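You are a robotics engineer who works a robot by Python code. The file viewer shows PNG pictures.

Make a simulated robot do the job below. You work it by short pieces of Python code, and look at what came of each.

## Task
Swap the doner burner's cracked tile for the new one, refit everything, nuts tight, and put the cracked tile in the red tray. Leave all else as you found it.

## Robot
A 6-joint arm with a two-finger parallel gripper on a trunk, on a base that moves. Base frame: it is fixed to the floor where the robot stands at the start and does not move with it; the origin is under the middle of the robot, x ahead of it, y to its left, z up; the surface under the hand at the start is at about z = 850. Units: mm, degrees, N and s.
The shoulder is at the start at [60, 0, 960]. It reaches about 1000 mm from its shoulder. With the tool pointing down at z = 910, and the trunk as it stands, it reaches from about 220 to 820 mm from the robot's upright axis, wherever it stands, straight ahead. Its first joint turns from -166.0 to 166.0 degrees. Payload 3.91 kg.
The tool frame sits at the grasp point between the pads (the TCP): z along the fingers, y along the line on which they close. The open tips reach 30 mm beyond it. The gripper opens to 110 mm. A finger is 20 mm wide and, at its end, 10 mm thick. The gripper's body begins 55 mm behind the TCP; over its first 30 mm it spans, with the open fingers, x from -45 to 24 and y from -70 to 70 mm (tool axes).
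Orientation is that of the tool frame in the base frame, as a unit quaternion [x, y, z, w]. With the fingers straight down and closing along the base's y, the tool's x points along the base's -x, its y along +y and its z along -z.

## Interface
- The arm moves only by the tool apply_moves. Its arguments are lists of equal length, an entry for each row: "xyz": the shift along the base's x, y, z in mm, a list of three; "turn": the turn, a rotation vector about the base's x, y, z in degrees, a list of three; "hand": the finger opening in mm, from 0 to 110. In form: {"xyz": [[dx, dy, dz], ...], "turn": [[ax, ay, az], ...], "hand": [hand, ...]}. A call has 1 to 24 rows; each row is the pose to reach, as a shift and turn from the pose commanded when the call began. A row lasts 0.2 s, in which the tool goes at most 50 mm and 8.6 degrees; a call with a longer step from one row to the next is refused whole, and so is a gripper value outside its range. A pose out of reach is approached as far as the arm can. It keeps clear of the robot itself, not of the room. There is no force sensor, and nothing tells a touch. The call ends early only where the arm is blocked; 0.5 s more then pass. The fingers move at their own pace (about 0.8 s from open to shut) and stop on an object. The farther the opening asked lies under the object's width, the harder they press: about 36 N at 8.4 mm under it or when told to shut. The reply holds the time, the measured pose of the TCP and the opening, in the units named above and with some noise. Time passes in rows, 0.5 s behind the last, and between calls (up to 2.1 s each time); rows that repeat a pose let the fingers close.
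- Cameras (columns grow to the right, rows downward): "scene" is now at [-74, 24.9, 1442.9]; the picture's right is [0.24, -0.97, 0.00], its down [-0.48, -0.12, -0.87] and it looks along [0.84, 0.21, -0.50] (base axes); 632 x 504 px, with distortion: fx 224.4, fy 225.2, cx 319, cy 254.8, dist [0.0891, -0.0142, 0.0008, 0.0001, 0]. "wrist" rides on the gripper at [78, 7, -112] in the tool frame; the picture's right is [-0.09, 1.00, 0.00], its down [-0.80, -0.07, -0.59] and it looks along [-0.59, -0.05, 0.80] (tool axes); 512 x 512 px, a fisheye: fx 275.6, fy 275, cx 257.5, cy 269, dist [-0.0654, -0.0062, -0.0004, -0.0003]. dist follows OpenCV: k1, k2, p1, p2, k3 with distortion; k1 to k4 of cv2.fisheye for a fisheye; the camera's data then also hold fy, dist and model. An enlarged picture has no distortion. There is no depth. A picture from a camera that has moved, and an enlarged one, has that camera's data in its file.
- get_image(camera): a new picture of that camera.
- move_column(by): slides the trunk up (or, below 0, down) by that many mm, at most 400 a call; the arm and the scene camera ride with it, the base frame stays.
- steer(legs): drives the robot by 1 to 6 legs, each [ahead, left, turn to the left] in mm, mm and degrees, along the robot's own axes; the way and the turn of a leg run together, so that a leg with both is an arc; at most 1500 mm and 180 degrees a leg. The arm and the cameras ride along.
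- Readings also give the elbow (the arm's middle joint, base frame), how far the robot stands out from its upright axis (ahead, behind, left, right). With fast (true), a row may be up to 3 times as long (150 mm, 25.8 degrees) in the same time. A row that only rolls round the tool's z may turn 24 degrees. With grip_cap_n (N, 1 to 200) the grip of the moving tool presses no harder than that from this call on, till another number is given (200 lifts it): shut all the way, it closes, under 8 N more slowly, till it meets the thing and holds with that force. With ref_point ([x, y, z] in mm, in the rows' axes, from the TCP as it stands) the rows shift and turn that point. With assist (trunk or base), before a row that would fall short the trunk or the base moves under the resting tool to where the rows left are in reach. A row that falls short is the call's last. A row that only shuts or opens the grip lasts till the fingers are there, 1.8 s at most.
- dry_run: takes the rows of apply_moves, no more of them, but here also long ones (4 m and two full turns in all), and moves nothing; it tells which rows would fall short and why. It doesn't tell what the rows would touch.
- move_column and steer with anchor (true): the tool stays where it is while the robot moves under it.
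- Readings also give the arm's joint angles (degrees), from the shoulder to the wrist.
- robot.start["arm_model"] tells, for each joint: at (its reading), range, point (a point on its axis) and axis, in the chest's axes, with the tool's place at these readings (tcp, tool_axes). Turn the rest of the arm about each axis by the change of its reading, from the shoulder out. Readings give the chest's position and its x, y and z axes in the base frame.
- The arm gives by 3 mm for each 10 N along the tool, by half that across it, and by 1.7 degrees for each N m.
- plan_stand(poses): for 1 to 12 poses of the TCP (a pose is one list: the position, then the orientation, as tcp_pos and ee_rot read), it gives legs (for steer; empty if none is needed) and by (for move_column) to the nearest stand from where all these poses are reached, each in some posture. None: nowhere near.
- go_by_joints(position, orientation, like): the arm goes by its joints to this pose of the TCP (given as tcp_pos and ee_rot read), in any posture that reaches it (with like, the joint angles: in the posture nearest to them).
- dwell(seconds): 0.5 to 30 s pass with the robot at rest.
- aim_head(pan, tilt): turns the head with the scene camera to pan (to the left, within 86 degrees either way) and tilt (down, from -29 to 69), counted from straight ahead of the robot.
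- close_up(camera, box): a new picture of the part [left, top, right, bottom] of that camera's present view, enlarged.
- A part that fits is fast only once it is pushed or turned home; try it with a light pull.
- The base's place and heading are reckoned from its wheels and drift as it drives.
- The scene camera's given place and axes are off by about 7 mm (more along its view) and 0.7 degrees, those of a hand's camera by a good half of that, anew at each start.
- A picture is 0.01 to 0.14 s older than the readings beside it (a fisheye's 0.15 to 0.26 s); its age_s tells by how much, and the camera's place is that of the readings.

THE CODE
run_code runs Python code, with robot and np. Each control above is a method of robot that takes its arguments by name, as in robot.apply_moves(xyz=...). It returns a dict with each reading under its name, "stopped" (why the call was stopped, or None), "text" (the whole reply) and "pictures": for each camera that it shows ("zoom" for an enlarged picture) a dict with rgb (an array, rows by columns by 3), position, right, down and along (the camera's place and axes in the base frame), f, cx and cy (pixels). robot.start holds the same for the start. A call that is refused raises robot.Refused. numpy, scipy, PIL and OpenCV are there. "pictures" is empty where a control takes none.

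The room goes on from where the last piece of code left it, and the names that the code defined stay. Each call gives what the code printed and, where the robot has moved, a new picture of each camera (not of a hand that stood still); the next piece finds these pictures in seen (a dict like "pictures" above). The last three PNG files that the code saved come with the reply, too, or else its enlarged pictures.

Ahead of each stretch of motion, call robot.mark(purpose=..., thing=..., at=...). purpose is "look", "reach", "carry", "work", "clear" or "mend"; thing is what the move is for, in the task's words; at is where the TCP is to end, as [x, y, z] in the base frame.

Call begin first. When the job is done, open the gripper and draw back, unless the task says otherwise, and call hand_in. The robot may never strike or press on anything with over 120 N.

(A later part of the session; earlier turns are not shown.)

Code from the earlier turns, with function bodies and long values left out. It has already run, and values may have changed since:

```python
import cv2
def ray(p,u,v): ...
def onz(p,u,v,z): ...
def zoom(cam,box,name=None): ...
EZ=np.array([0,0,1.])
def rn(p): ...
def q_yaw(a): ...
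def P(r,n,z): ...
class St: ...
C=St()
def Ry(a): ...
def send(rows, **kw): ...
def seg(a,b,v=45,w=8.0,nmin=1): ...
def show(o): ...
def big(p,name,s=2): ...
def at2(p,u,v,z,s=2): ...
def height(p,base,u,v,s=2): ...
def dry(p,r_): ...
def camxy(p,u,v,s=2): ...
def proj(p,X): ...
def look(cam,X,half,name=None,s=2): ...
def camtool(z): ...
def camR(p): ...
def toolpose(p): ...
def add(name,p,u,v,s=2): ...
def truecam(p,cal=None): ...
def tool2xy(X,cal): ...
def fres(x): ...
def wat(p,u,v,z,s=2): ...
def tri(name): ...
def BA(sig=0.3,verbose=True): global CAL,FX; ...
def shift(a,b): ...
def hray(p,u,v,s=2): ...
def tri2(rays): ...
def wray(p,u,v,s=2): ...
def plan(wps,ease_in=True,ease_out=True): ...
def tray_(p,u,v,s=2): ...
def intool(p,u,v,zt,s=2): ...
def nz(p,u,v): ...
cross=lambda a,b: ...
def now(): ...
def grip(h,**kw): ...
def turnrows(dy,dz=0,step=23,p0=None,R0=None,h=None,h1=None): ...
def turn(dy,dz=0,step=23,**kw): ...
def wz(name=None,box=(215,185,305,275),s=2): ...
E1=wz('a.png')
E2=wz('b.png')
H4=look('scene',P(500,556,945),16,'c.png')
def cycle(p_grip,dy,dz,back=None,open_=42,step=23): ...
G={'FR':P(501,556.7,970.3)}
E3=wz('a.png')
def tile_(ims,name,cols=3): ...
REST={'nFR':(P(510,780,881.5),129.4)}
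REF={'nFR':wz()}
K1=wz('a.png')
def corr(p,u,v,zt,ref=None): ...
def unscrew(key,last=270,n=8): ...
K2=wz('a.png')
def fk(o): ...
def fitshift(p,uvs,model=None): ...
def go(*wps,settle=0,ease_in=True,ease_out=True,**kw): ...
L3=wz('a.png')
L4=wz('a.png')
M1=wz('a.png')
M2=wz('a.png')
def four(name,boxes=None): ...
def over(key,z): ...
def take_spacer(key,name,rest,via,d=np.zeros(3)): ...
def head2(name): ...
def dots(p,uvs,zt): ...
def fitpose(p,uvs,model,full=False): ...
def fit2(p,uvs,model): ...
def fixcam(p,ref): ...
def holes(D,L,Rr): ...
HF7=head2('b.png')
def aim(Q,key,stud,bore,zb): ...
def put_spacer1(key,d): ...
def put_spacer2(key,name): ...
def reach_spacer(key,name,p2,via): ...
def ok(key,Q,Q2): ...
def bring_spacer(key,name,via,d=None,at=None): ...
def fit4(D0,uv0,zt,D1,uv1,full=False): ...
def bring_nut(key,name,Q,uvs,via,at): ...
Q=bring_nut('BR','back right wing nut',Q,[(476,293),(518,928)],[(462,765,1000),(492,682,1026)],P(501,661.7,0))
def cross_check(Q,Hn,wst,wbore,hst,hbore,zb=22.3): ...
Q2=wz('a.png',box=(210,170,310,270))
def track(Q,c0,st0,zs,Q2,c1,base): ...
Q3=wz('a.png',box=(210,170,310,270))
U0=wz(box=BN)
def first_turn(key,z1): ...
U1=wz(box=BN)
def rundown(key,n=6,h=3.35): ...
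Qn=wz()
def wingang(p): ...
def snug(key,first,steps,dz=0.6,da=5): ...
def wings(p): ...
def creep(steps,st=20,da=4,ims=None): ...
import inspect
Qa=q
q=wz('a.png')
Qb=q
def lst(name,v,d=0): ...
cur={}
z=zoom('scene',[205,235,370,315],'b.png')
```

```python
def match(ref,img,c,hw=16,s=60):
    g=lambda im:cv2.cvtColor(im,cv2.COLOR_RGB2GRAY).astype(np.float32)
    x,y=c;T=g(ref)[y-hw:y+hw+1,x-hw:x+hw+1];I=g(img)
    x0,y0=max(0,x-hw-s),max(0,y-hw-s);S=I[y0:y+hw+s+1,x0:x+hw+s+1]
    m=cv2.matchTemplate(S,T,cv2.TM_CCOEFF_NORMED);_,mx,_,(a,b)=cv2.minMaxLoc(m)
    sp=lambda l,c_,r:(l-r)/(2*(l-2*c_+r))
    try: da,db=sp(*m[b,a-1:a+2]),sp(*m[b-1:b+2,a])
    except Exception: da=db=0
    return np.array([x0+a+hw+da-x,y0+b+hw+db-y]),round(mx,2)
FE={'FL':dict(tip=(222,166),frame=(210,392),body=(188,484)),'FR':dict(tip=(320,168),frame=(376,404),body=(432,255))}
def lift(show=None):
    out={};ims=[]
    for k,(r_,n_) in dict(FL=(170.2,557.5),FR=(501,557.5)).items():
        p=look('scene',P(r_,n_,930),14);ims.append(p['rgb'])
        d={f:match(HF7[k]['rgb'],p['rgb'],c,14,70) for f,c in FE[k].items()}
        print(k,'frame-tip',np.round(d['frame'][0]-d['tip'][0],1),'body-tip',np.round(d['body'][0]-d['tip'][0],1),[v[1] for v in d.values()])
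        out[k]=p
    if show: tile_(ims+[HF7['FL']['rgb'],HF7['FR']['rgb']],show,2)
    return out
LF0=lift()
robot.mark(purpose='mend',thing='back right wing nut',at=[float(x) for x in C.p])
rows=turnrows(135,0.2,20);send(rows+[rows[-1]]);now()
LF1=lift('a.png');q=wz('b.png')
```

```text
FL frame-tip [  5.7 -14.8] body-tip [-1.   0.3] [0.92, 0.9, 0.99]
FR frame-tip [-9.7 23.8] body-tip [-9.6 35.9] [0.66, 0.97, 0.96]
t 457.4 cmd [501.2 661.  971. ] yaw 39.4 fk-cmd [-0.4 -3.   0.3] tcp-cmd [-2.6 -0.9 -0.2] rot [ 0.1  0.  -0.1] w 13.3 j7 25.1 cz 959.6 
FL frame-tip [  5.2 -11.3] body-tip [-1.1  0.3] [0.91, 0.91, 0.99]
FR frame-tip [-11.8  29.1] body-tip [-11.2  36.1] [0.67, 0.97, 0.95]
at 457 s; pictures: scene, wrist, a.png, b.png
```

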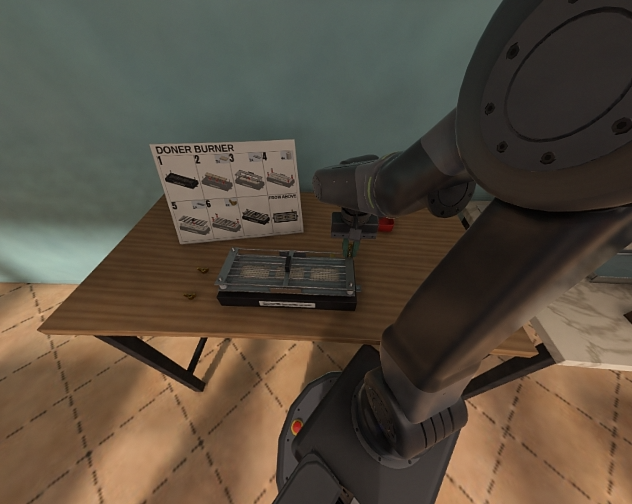

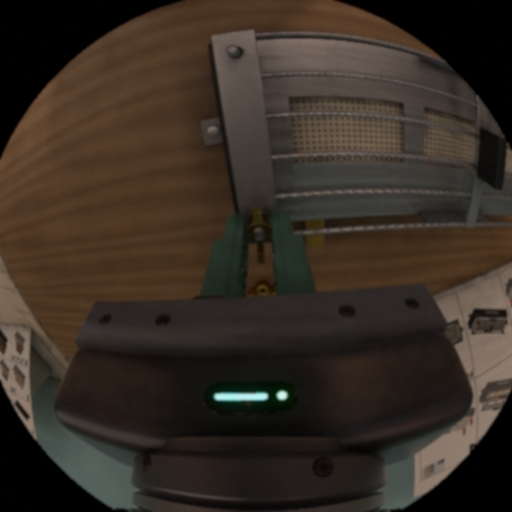

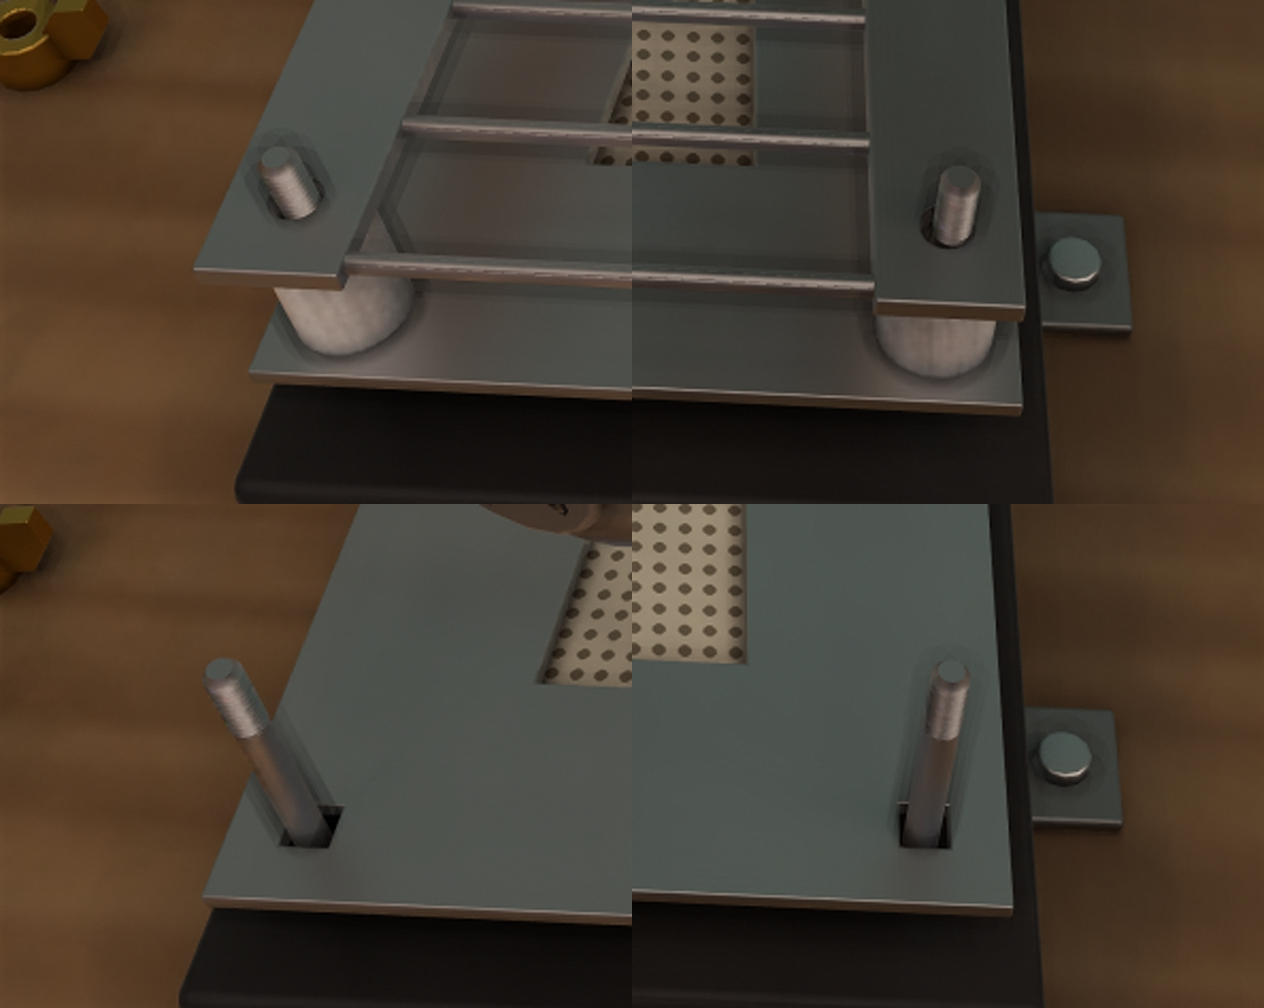

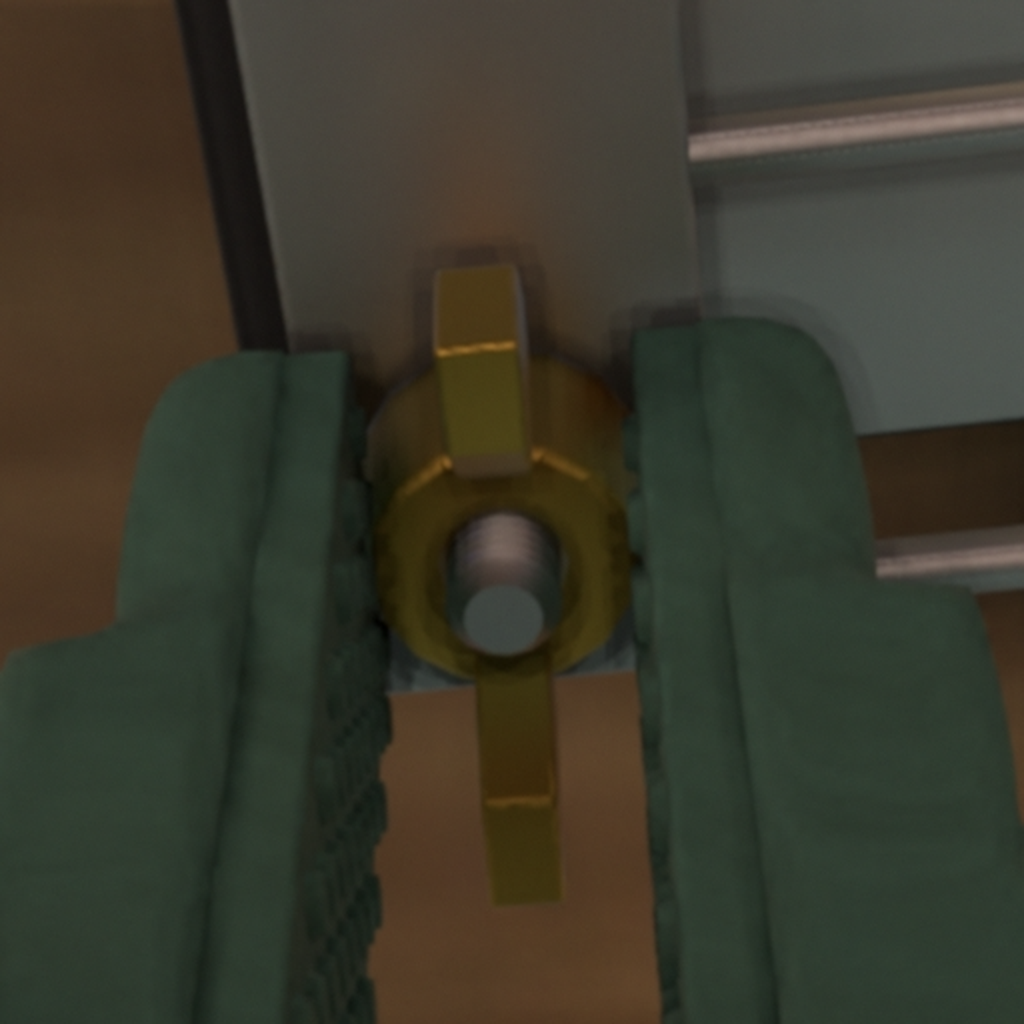

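```python
Wf=look('wrist',P(501,557.5,936),43,'a.png')
big(LF1['FR'],'b.png')
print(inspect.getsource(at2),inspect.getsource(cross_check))
big(H4,'c.png')
```

```text
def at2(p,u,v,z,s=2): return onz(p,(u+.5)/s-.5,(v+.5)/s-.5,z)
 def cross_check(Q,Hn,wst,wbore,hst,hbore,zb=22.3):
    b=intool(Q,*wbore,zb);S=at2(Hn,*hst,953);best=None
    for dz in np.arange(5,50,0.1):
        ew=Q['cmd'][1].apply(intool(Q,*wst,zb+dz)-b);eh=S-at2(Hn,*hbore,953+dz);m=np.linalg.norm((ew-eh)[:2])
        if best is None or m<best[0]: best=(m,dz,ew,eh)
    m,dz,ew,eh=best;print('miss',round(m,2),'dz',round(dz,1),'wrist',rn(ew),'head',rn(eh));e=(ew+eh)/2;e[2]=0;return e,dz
at 457 s; pictures: a.png, b.png, c.png
```

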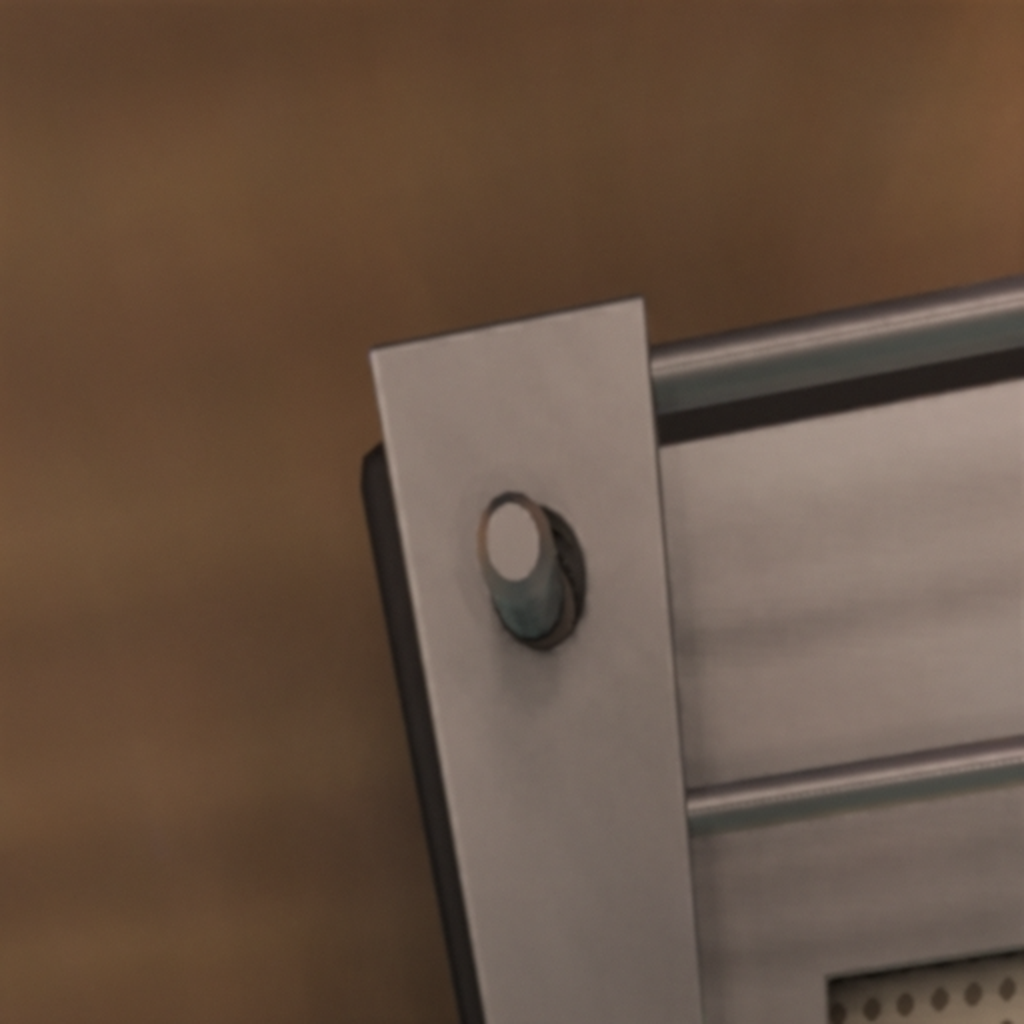

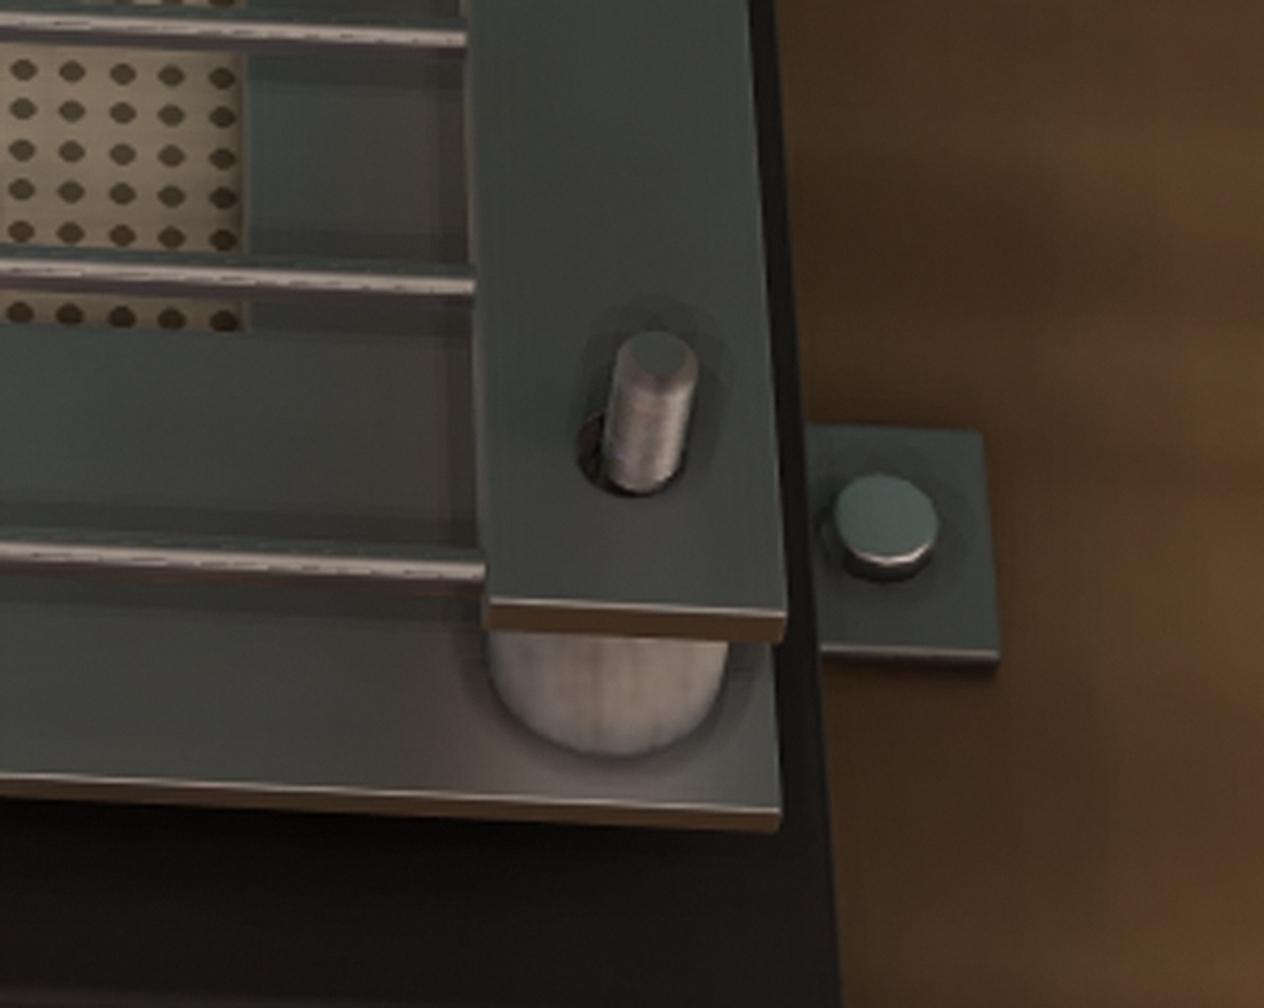

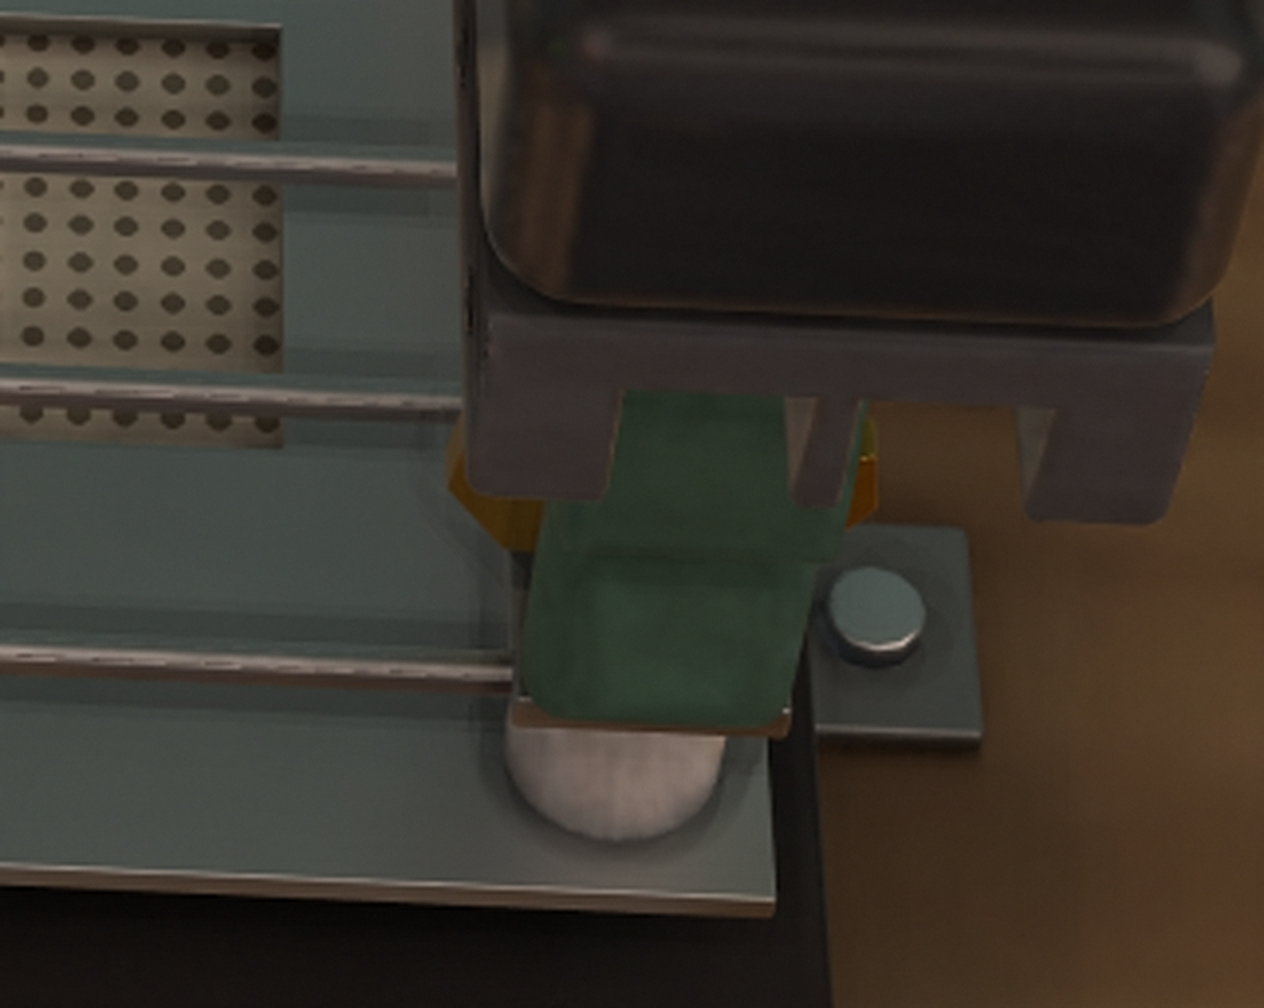

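```python
def rel2(A,a0,a1,B,b0,b1,z0=951):
    best=None
    for dz in np.arange(0,45,0.05):
        ea=at2(A,*a1,z0-dz)-at2(A,*a0,z0);eb=at2(B,*b1,z0-dz)-at2(B,*b0,z0);m=np.linalg.norm(ea-eb)
        if best is None or m<best[0]: best=(m,dz,ea,eb)
    print('miss %.2f dz %.2f'%best[:2],rn(best[2]),rn(best[3]))
rel2(Wf,(513,541),(372,351),LF1['FR'],(659,353),(783,611))
rel2(Wf,(513,541),(641,298),LF1['FR'],(659,353),(490,601))
# original: guard corner vs bracket bolt in head camera
for nm,p,b,g,f in (('orig',H4,(876,609),(788,710),(773,901)),('now',LF1['FR'],(886,519),(783,611),(778,809))):
    B0=at2(p,*b,855);print(nm,rn(at2(p,*g,936)-B0),rn(at2(p,*f,903)-B0))
print(rn(at2(LF1['FR'],659,353,951)-at2(LF1['FR'],886,519,855)))
```

```text
miss 0.48 dz 12.45 [ 10.1 -13.7 -12.5] [  9.7 -13.6 -12.5]
miss 0.69 dz 11.95 [-11.  -14.2 -12. ] [-11.7 -14.1 -12. ]
orig [-21.8 -64.9  81. ] [-19.  -61.9  48. ]
now [-22.4 -63.3  81. ] [-18.6 -59.5  48. ]
[-32.5 -51.3  96. ]
at 457 s; pictures: none, as the robot has not moved
```

```python
FE2={'FL':dict(frame=(254,372),guard=(200,270),guard2=(342,276),body=(242,490),tip=(275,158)),
     'FR':dict(frame=(386,404),guard=(388,306),guard2=(247,302),body=(443,260),tip=(329,177))}
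def lift2(ref,show=None,P_=None):
    out={};ims=[]
    for k,(r_,n_) in dict(FL=(170.2,557.5),FR=(501,557.5)).items():
        p=look('scene',P(r_,n_,930),14) if P_ is None else P_[k];ims.append(p['rgb'])
        d={f:match(ref[k]['rgb'],p['rgb'],c,10,25) for f,c in FE2[k].items()}
        print(k,{f:tuple(np.round(v[0]-d['body'][0],1).tolist()) for f,v in d.items() if f!='body'},[v[1] for v in d.values()])
        out[k]=p
    if show: tile_(ims+[ref['FL']['rgb'],ref['FR']['rgb']],show,2)
    return out
lift2(LF1,P_=LF0)
robot.mark(purpose='mend',thing='back right wing nut',at=[float(x) for x in C.p+EZ*0.3])
rows=turnrows(180,0.3,20);send(rows+[rows[-1]]);now()
LF2=lift2(LF1,'a.png');q=wz('b.png')
```

```text
FL {'frame': (-2.4000000953674316, -3.700000047683716), 'guard': (-4.099999904632568, -5.599999904632568), 'guard2': (-3.5999999046325684, -5.599999904632568), 'tip': (0.20000000298023224, -0.10000000149011612)} [0.96, 0.97, 0.97, 0.99, 0.87]
FR {'frame': (-0.30000001192092896, -5.400000095367432), 'guard': (-1.0, -7.400000095367432), 'guard2': (-1.2000000476837158, -7.199999809265137), 'tip': (-0.800000011920929, -0.4000000059604645)} [0.99, 0.98, 0.97, 0.87, 0.77]
t 459.9 cmd [501.2 661.  971.3] yaw -140.6 fk-cmd [-0.6 -3.   1.1] tcp-cmd [-2.5 -1.4  0. ] rot [ 0.4  0.2 -0.1] w 13.3 j7 -154.9 cz 959.6 
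FL {'frame': (6.199999809265137, 9.199999809265137), 'guard': (5.0, 13.300000190734863), 'guard2': (4.5, 12.899999618530273), 'tip': (-0.4000000059604645, -0.0)} [0.97, 0.93, 0.97, 0.98, 0.85]
FR {'frame': (-1.2000000476837158, 7.300000190734863), 'guard': (-1.0, 11.199999809265137), 'guard2': (-0.6000000238418579, 11.399999618530273), 'tip': (-0.20000000298023224, -0.0)} [0.96, 0.97, 0.95, 0.85, 0.68]
at 460 s; pictures: scene, wrist, a.png, b.png
```

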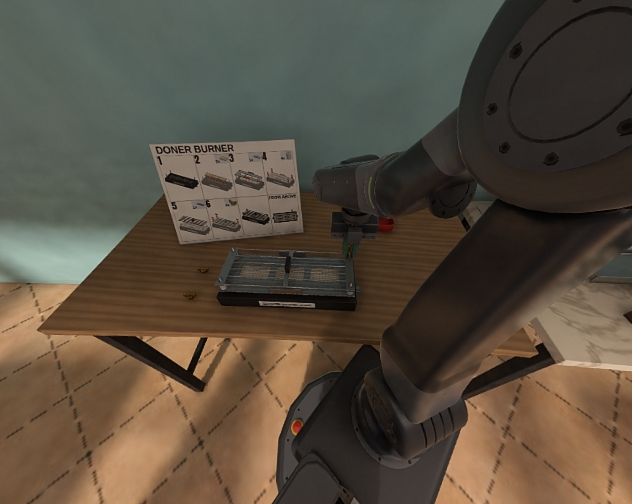

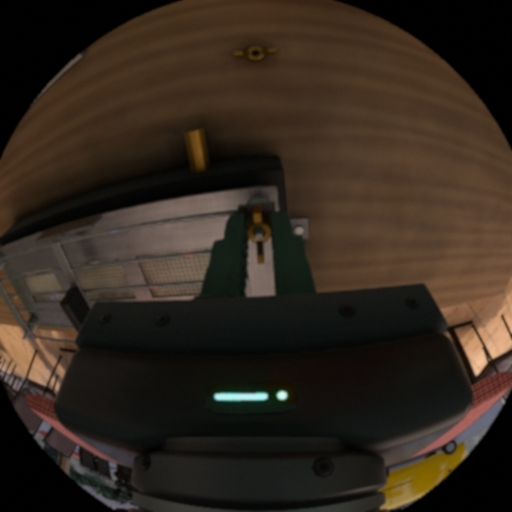

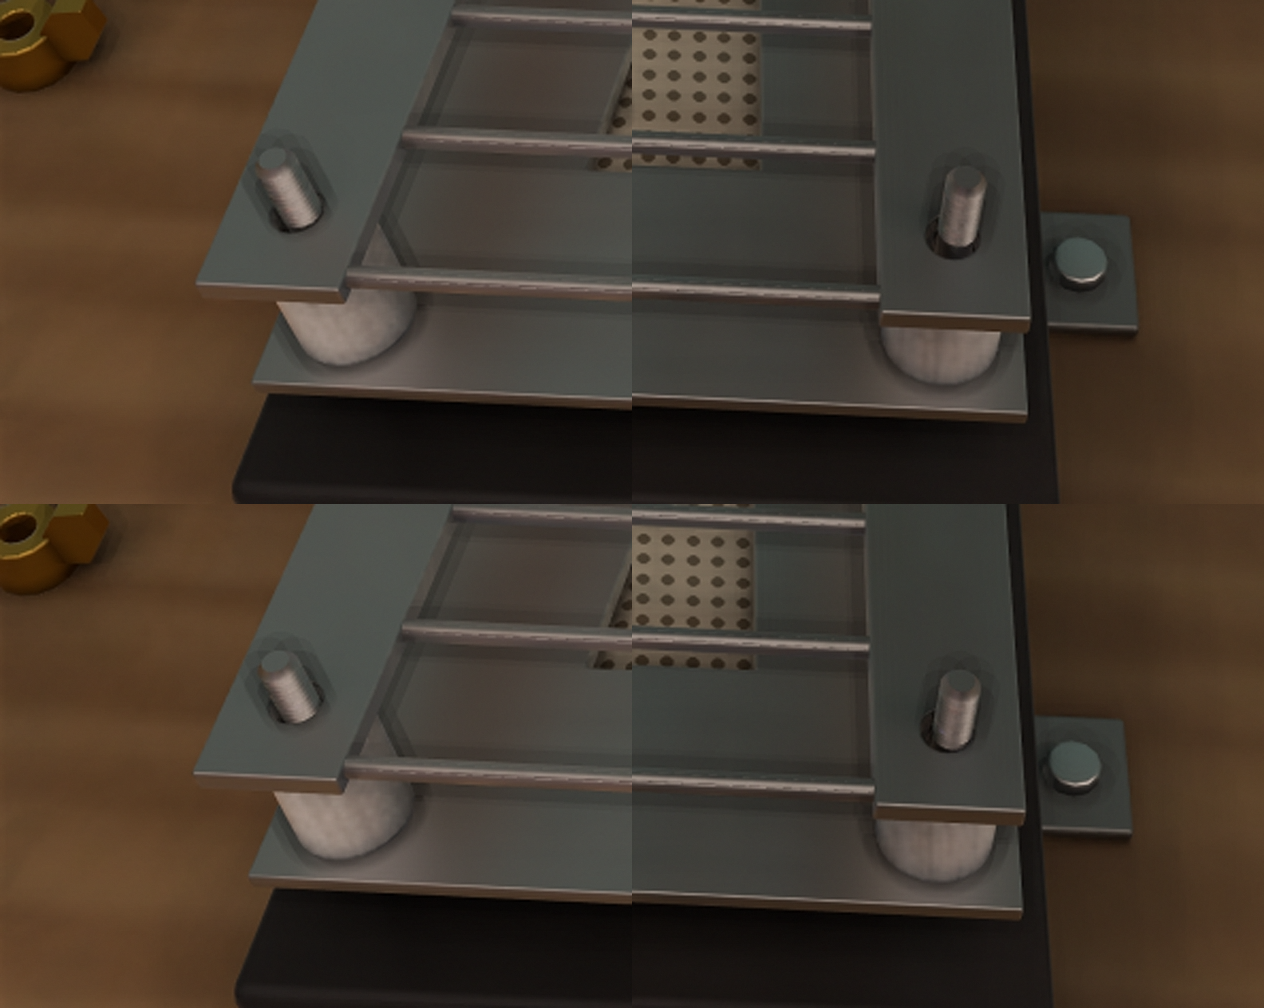

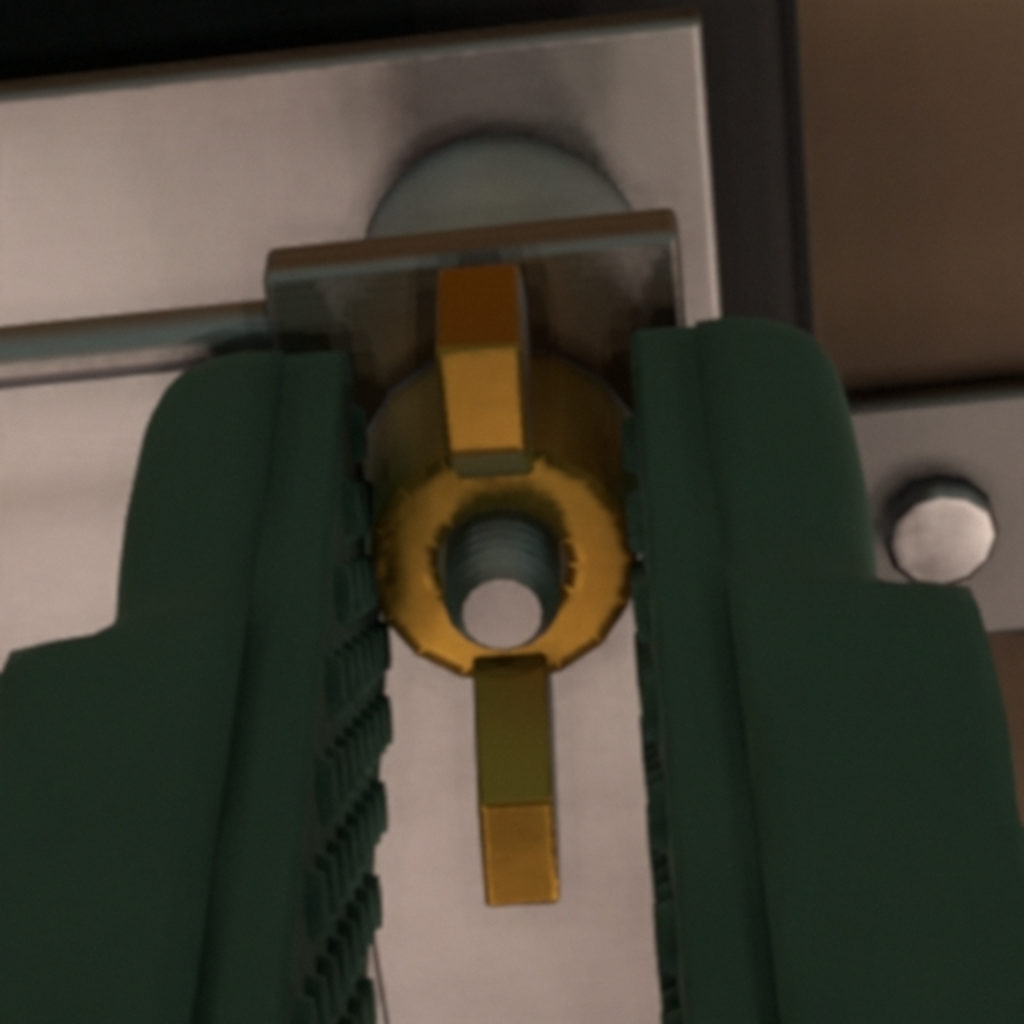

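```python
Qflat=q
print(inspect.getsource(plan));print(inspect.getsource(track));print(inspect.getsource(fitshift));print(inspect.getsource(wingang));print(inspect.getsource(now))
print({k:rn(v) for k,v in REST.items()});print({k:rn(v) for k,v in G.items()})
tile_([Q['rgb'],Q2['rgb'],Q3['rgb'],U0['rgb'],U1['rgb'],REF['nFR']['rgb']],'a.png',3)
```

```text
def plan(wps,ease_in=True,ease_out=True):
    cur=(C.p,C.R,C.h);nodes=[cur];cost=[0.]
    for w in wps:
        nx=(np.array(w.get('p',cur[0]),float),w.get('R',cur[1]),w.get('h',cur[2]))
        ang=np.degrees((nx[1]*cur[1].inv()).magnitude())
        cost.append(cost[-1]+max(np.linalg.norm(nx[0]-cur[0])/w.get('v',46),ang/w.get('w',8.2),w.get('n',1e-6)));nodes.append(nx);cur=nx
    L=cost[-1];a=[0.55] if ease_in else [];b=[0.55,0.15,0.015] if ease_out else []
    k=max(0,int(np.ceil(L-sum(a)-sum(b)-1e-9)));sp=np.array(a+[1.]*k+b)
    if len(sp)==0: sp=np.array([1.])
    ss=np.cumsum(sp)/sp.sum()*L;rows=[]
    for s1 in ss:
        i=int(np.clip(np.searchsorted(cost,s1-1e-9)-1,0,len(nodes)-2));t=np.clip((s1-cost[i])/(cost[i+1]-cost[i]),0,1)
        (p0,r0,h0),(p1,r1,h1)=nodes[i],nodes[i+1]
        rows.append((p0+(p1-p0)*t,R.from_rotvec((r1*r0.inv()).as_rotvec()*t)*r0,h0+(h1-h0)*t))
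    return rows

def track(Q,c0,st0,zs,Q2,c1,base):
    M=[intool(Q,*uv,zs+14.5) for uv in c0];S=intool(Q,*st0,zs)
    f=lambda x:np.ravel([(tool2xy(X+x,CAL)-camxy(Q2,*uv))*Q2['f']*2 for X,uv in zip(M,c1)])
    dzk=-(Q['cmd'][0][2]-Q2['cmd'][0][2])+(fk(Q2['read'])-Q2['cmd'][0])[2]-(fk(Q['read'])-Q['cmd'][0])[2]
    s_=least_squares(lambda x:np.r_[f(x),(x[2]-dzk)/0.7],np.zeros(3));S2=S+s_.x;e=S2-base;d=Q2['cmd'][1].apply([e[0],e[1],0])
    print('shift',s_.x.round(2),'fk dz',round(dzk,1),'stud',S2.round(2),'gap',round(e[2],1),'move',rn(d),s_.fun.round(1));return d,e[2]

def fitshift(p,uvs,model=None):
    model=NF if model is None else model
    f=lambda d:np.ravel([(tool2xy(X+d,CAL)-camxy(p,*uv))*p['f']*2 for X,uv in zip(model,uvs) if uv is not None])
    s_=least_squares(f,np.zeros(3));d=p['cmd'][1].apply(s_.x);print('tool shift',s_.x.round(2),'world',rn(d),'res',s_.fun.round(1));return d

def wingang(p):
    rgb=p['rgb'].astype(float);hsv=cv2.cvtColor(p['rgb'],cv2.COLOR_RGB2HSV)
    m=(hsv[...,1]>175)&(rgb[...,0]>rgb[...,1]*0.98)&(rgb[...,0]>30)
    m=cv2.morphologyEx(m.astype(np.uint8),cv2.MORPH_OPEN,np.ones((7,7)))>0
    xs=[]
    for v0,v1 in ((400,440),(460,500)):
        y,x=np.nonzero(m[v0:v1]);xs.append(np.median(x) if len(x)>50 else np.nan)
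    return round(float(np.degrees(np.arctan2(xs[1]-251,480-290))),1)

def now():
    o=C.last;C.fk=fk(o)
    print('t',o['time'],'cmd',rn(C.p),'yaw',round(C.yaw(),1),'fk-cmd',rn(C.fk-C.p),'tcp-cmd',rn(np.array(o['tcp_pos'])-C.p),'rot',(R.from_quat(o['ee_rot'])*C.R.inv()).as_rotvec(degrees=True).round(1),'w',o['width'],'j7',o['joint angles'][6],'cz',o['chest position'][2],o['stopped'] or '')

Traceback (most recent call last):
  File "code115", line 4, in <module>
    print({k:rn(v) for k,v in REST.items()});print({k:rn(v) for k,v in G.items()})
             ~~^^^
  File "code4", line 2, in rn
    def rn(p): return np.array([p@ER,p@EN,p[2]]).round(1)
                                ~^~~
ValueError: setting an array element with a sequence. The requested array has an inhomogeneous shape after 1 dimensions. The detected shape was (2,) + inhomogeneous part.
at 460 s; pictures: none, as the robot has not moved
```

```python
print(REST['nFR']);print({k:rn(v) for k,v in G.items()})
tile_([Q['rgb'],Q2['rgb'],Q3['rgb'],U0['rgb'],U1['rgb'],REF['nFR']['rgb']],'a.png',3)
QB=dict(Q=Q,Q2=Q2,Q3=Q3,U0=U0,U1=U1)
```

```text
(array([926.44474906, 100.99567781, 881.5       ]), 129.4)
{'FR': array([501. , 556.7, 970.3]), 'BR': array([501.2, 661. , 970.3]), 'BL': array([170.2, 661.5, 970.6]), 'FL': array([170.2, 557.5, 970.5]), 'guard': array([335. , 609.4, 973. ]), 'frame': array([334.8, 545. , 942. ]), 'tile': array([335.5, 609.3, 927. ])}
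at 460 s; pictures: a.png
```

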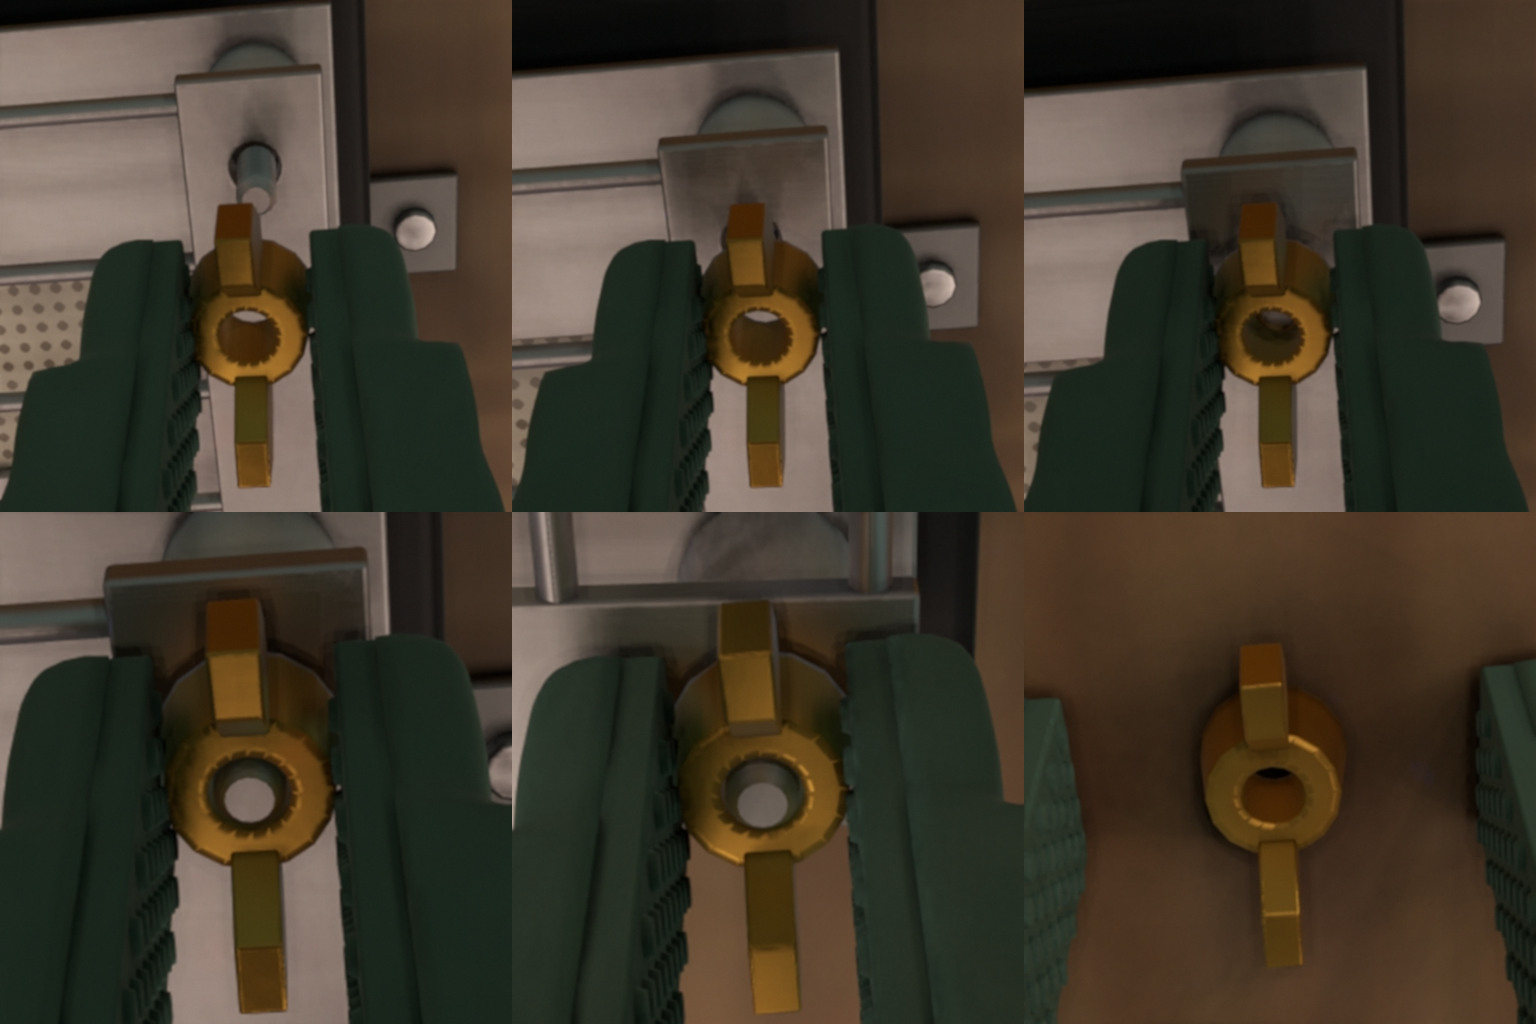

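```python
robot.mark(purpose='clear',thing='back right wing nut',at=[float(x) for x in C.p+EZ*35])
send([(C.p,C.R,42)])
tgt=REST['nFR'][0]+EZ*0.8
robot.mark(purpose='reach',thing='front right wing nut',at=[float(x) for x in tgt])
go(dict(p=C.p+EZ*32,v=28),dict(p=P(505,715,1003),R=Ry(178),w=15),dict(p=P(510,776,955),R=Ry(136),w=15),dict(p=P(510,780,915),R=Ry(129.4),w=15,v=35),dict(p=tgt,v=20),fast=True,settle=1)
Q=wz('a.png')
```

```text
t 463.6 cmd [510.  780.  882.3] yaw 129.4 fk-cmd [-0.2 -3.2  0.5] tcp-cmd [-1.6 -0.5 -0.4] rot [ 0.  -0.3 -0.1] w 42.2 j7 -72.1 cz 960.8
at 464 s; pictures: scene, wrist, a.png
```

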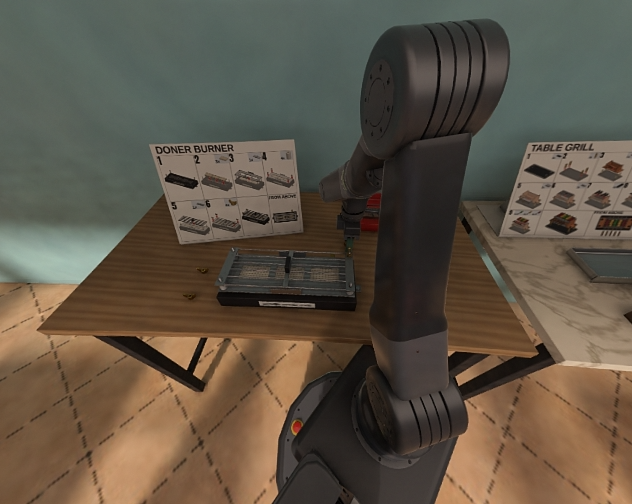

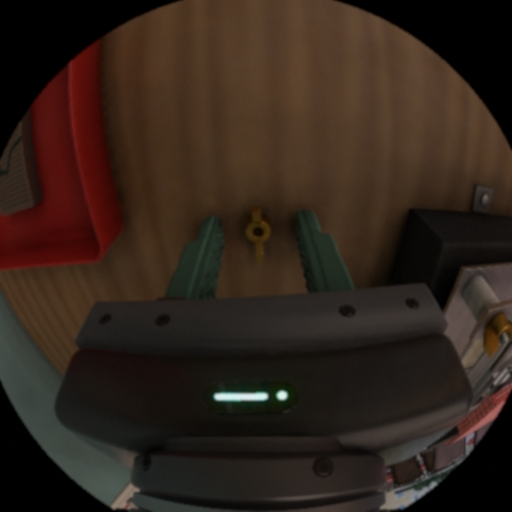

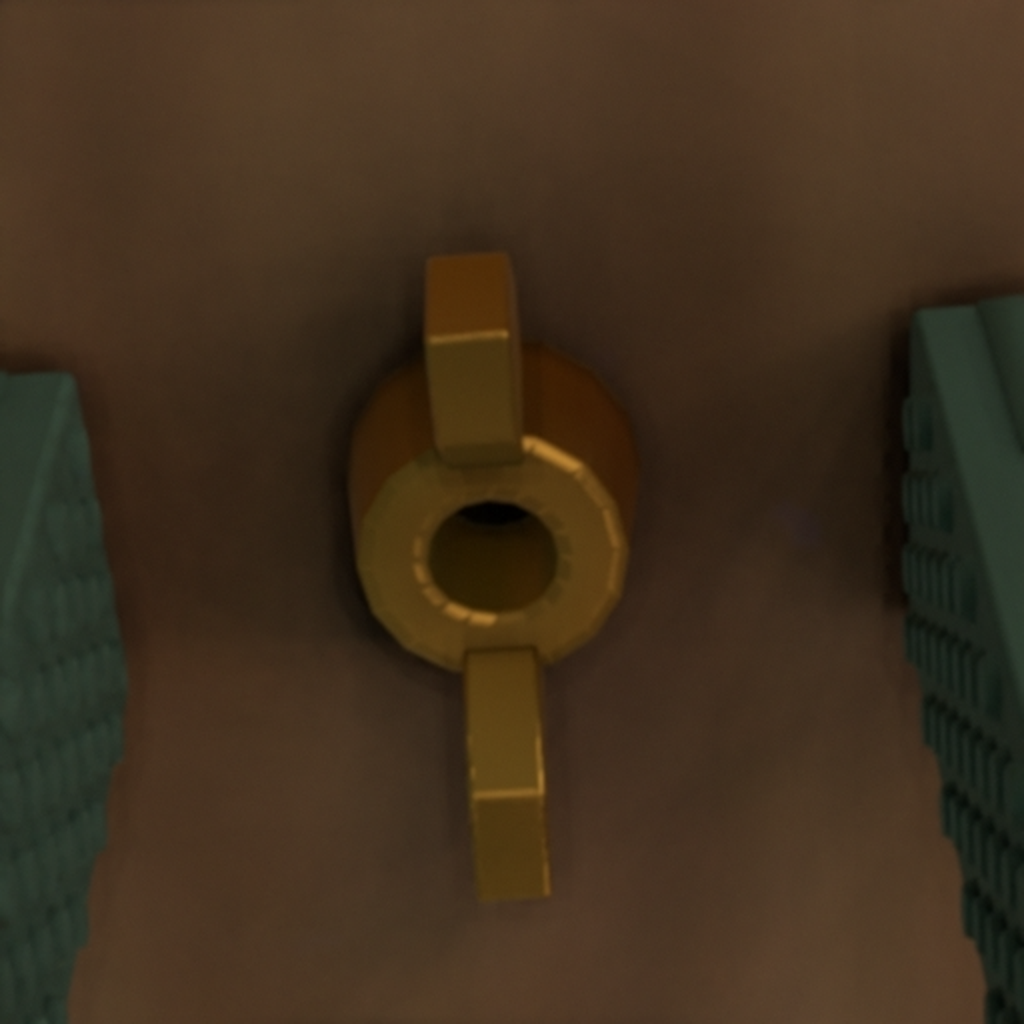

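```python
Q=bring_nut('FR','front right wing nut',Q,[(469,255),(514,898)],[(510,770,990),(503,650,1035)],P(500.3,557.0,0))
Hn=look('scene',P(500.3,557,975),14,'b.png')
```

```text
tool shift [ 1.16 -0.4   0.5 ] world [ 1.2  0.4 -0.5] res [-1.5  0.1  1.6 -0.1]
t 464.5 cmd [511.2 780.4 881.8] yaw 129.4 fk-cmd [-0.4 -4.2  0.6] tcp-cmd [-1.5 -1.4 -0.1] rot [ 0.  -0.3 -0.1] w 13.6 j7 -72.2 cz 960.8 
t 468.4 cmd [ 500.3  557.  1018. ] yaw -140.6 fk-cmd [-0.5 -3.   0.7] tcp-cmd [-1.9 -1.6 -1.1] rot [-0.1 -0.1 -0.2] w 13.6 j7 -143.7 cz 960.0
at 468 s; pictures: scene, wrist, a.png, b.png
```

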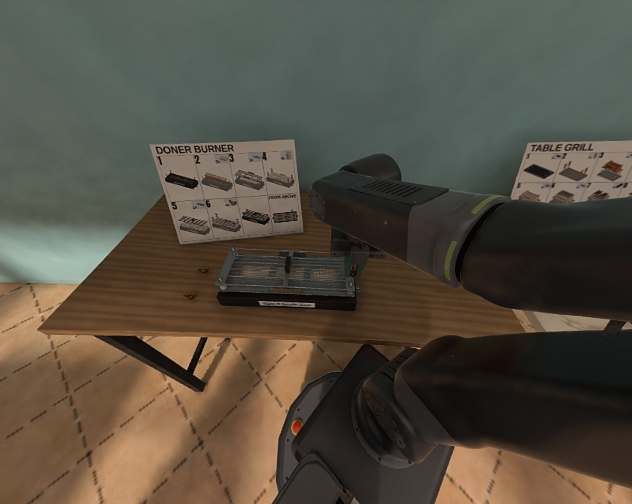

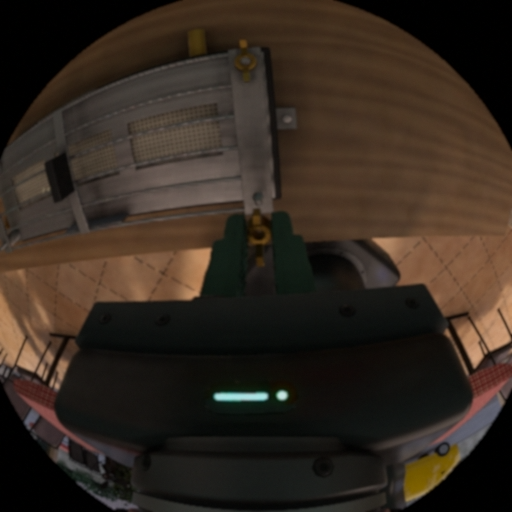

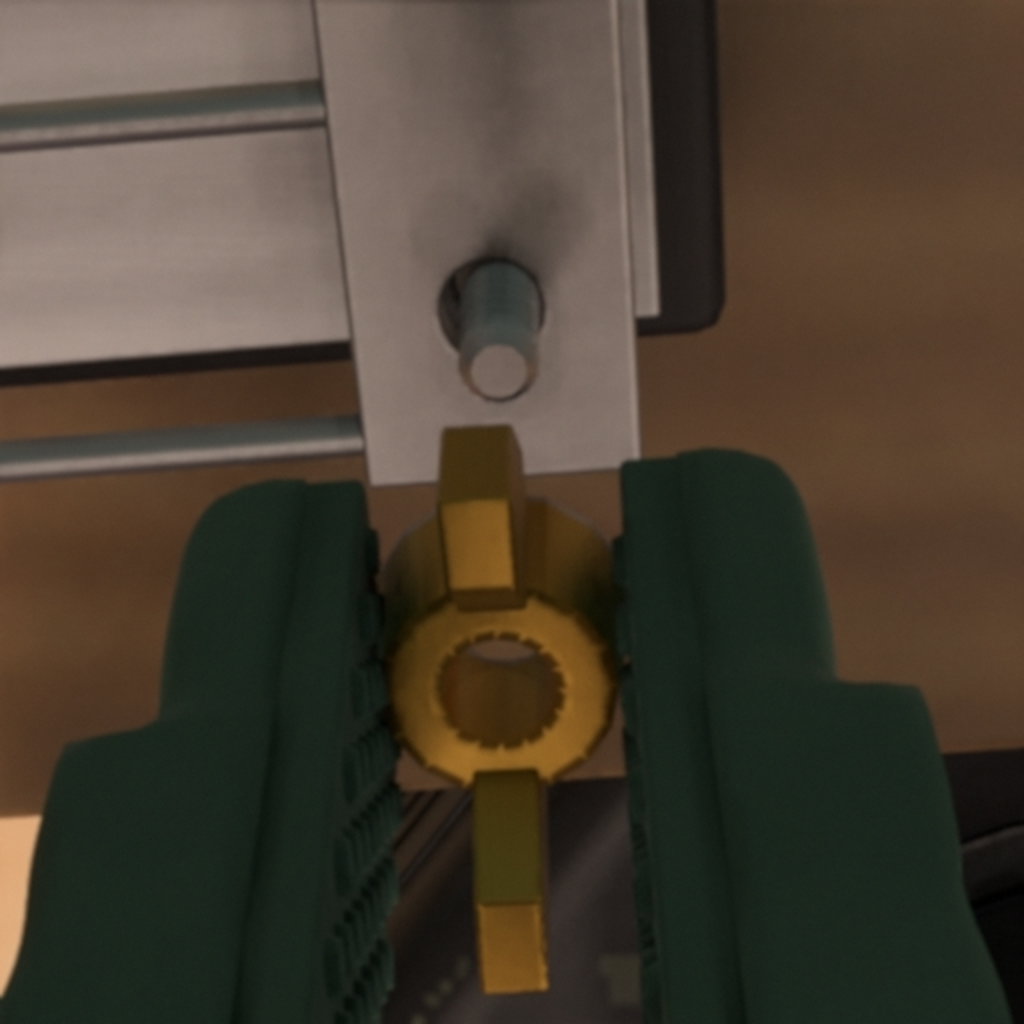

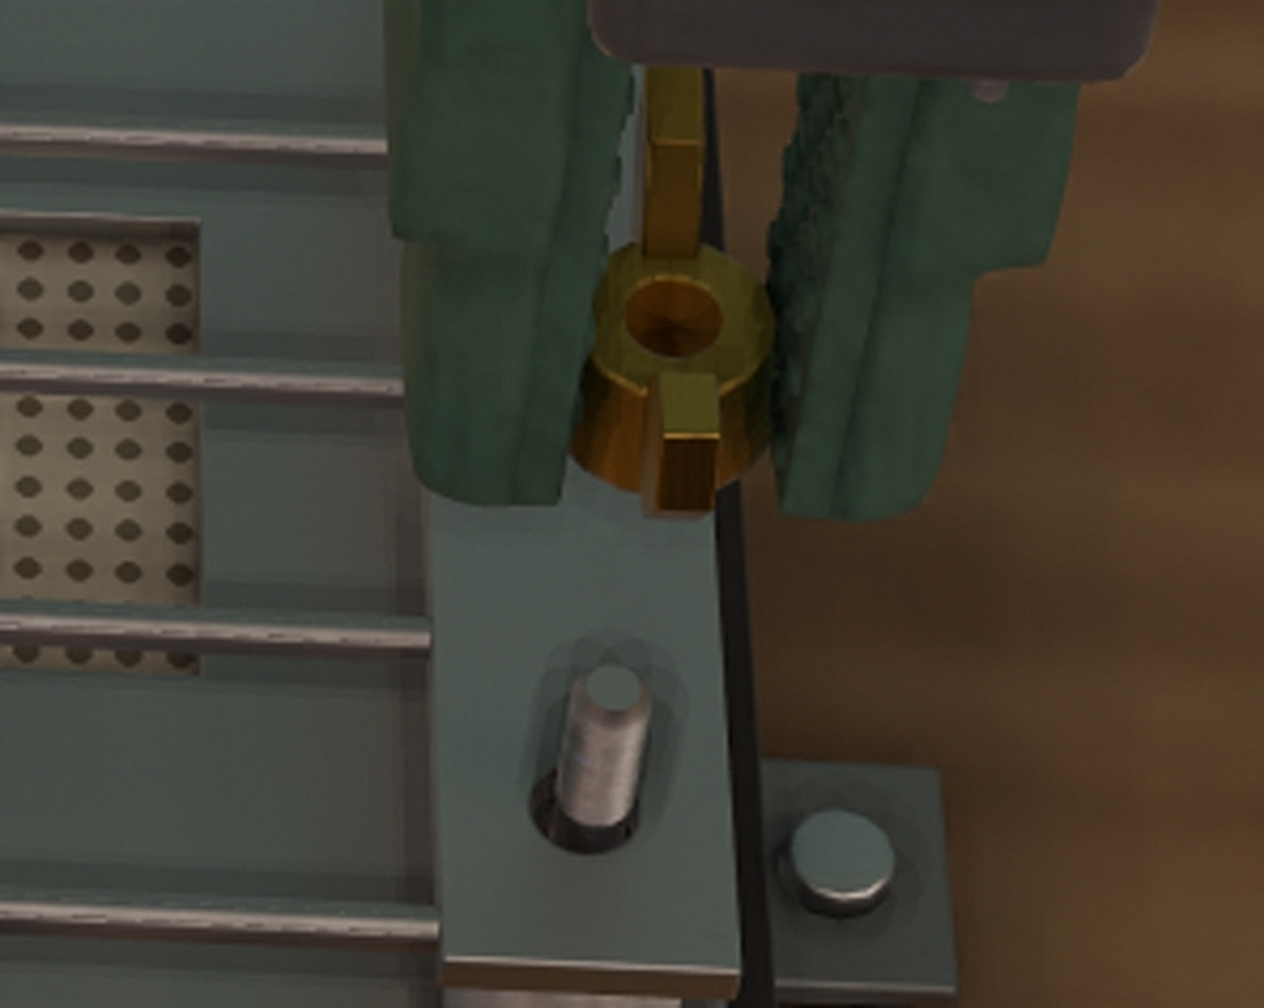

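```python
print(intool(Q,498,371,65.5),intool(Q,501,690,22.3))
e,dz=cross_check(Q,Hn,(498,371),(501,690),(613,687),(674,316))
print(rn(e))
print('BR ref', intool(QB['Q'],512,399,65.5),intool(QB['Q'],498,672,22.3))
print('seated',intool(Qflat,502,613,18.8),intool(Qflat,502,565,22.3))
```

```text
[ 0.75355718 -0.30499243 65.5       ] [-0.7147087  -0.34338366 22.3       ]
miss 0.62 dz 44.8 wrist [ -0.    0.8 -44.8] head [  0.6   0.7 -44.8]
[0.3 0.8 0. ]
BR ref [-1.44017974  0.53078356 65.5       ] [ 0.49093778 -0.42440754 22.3       ]
seated [-0.03011902 -0.22114124 18.8       ] [ 0.76975073 -0.14625109 22.3       ]
at 468 s; pictures: none, as the robot has not moved
```

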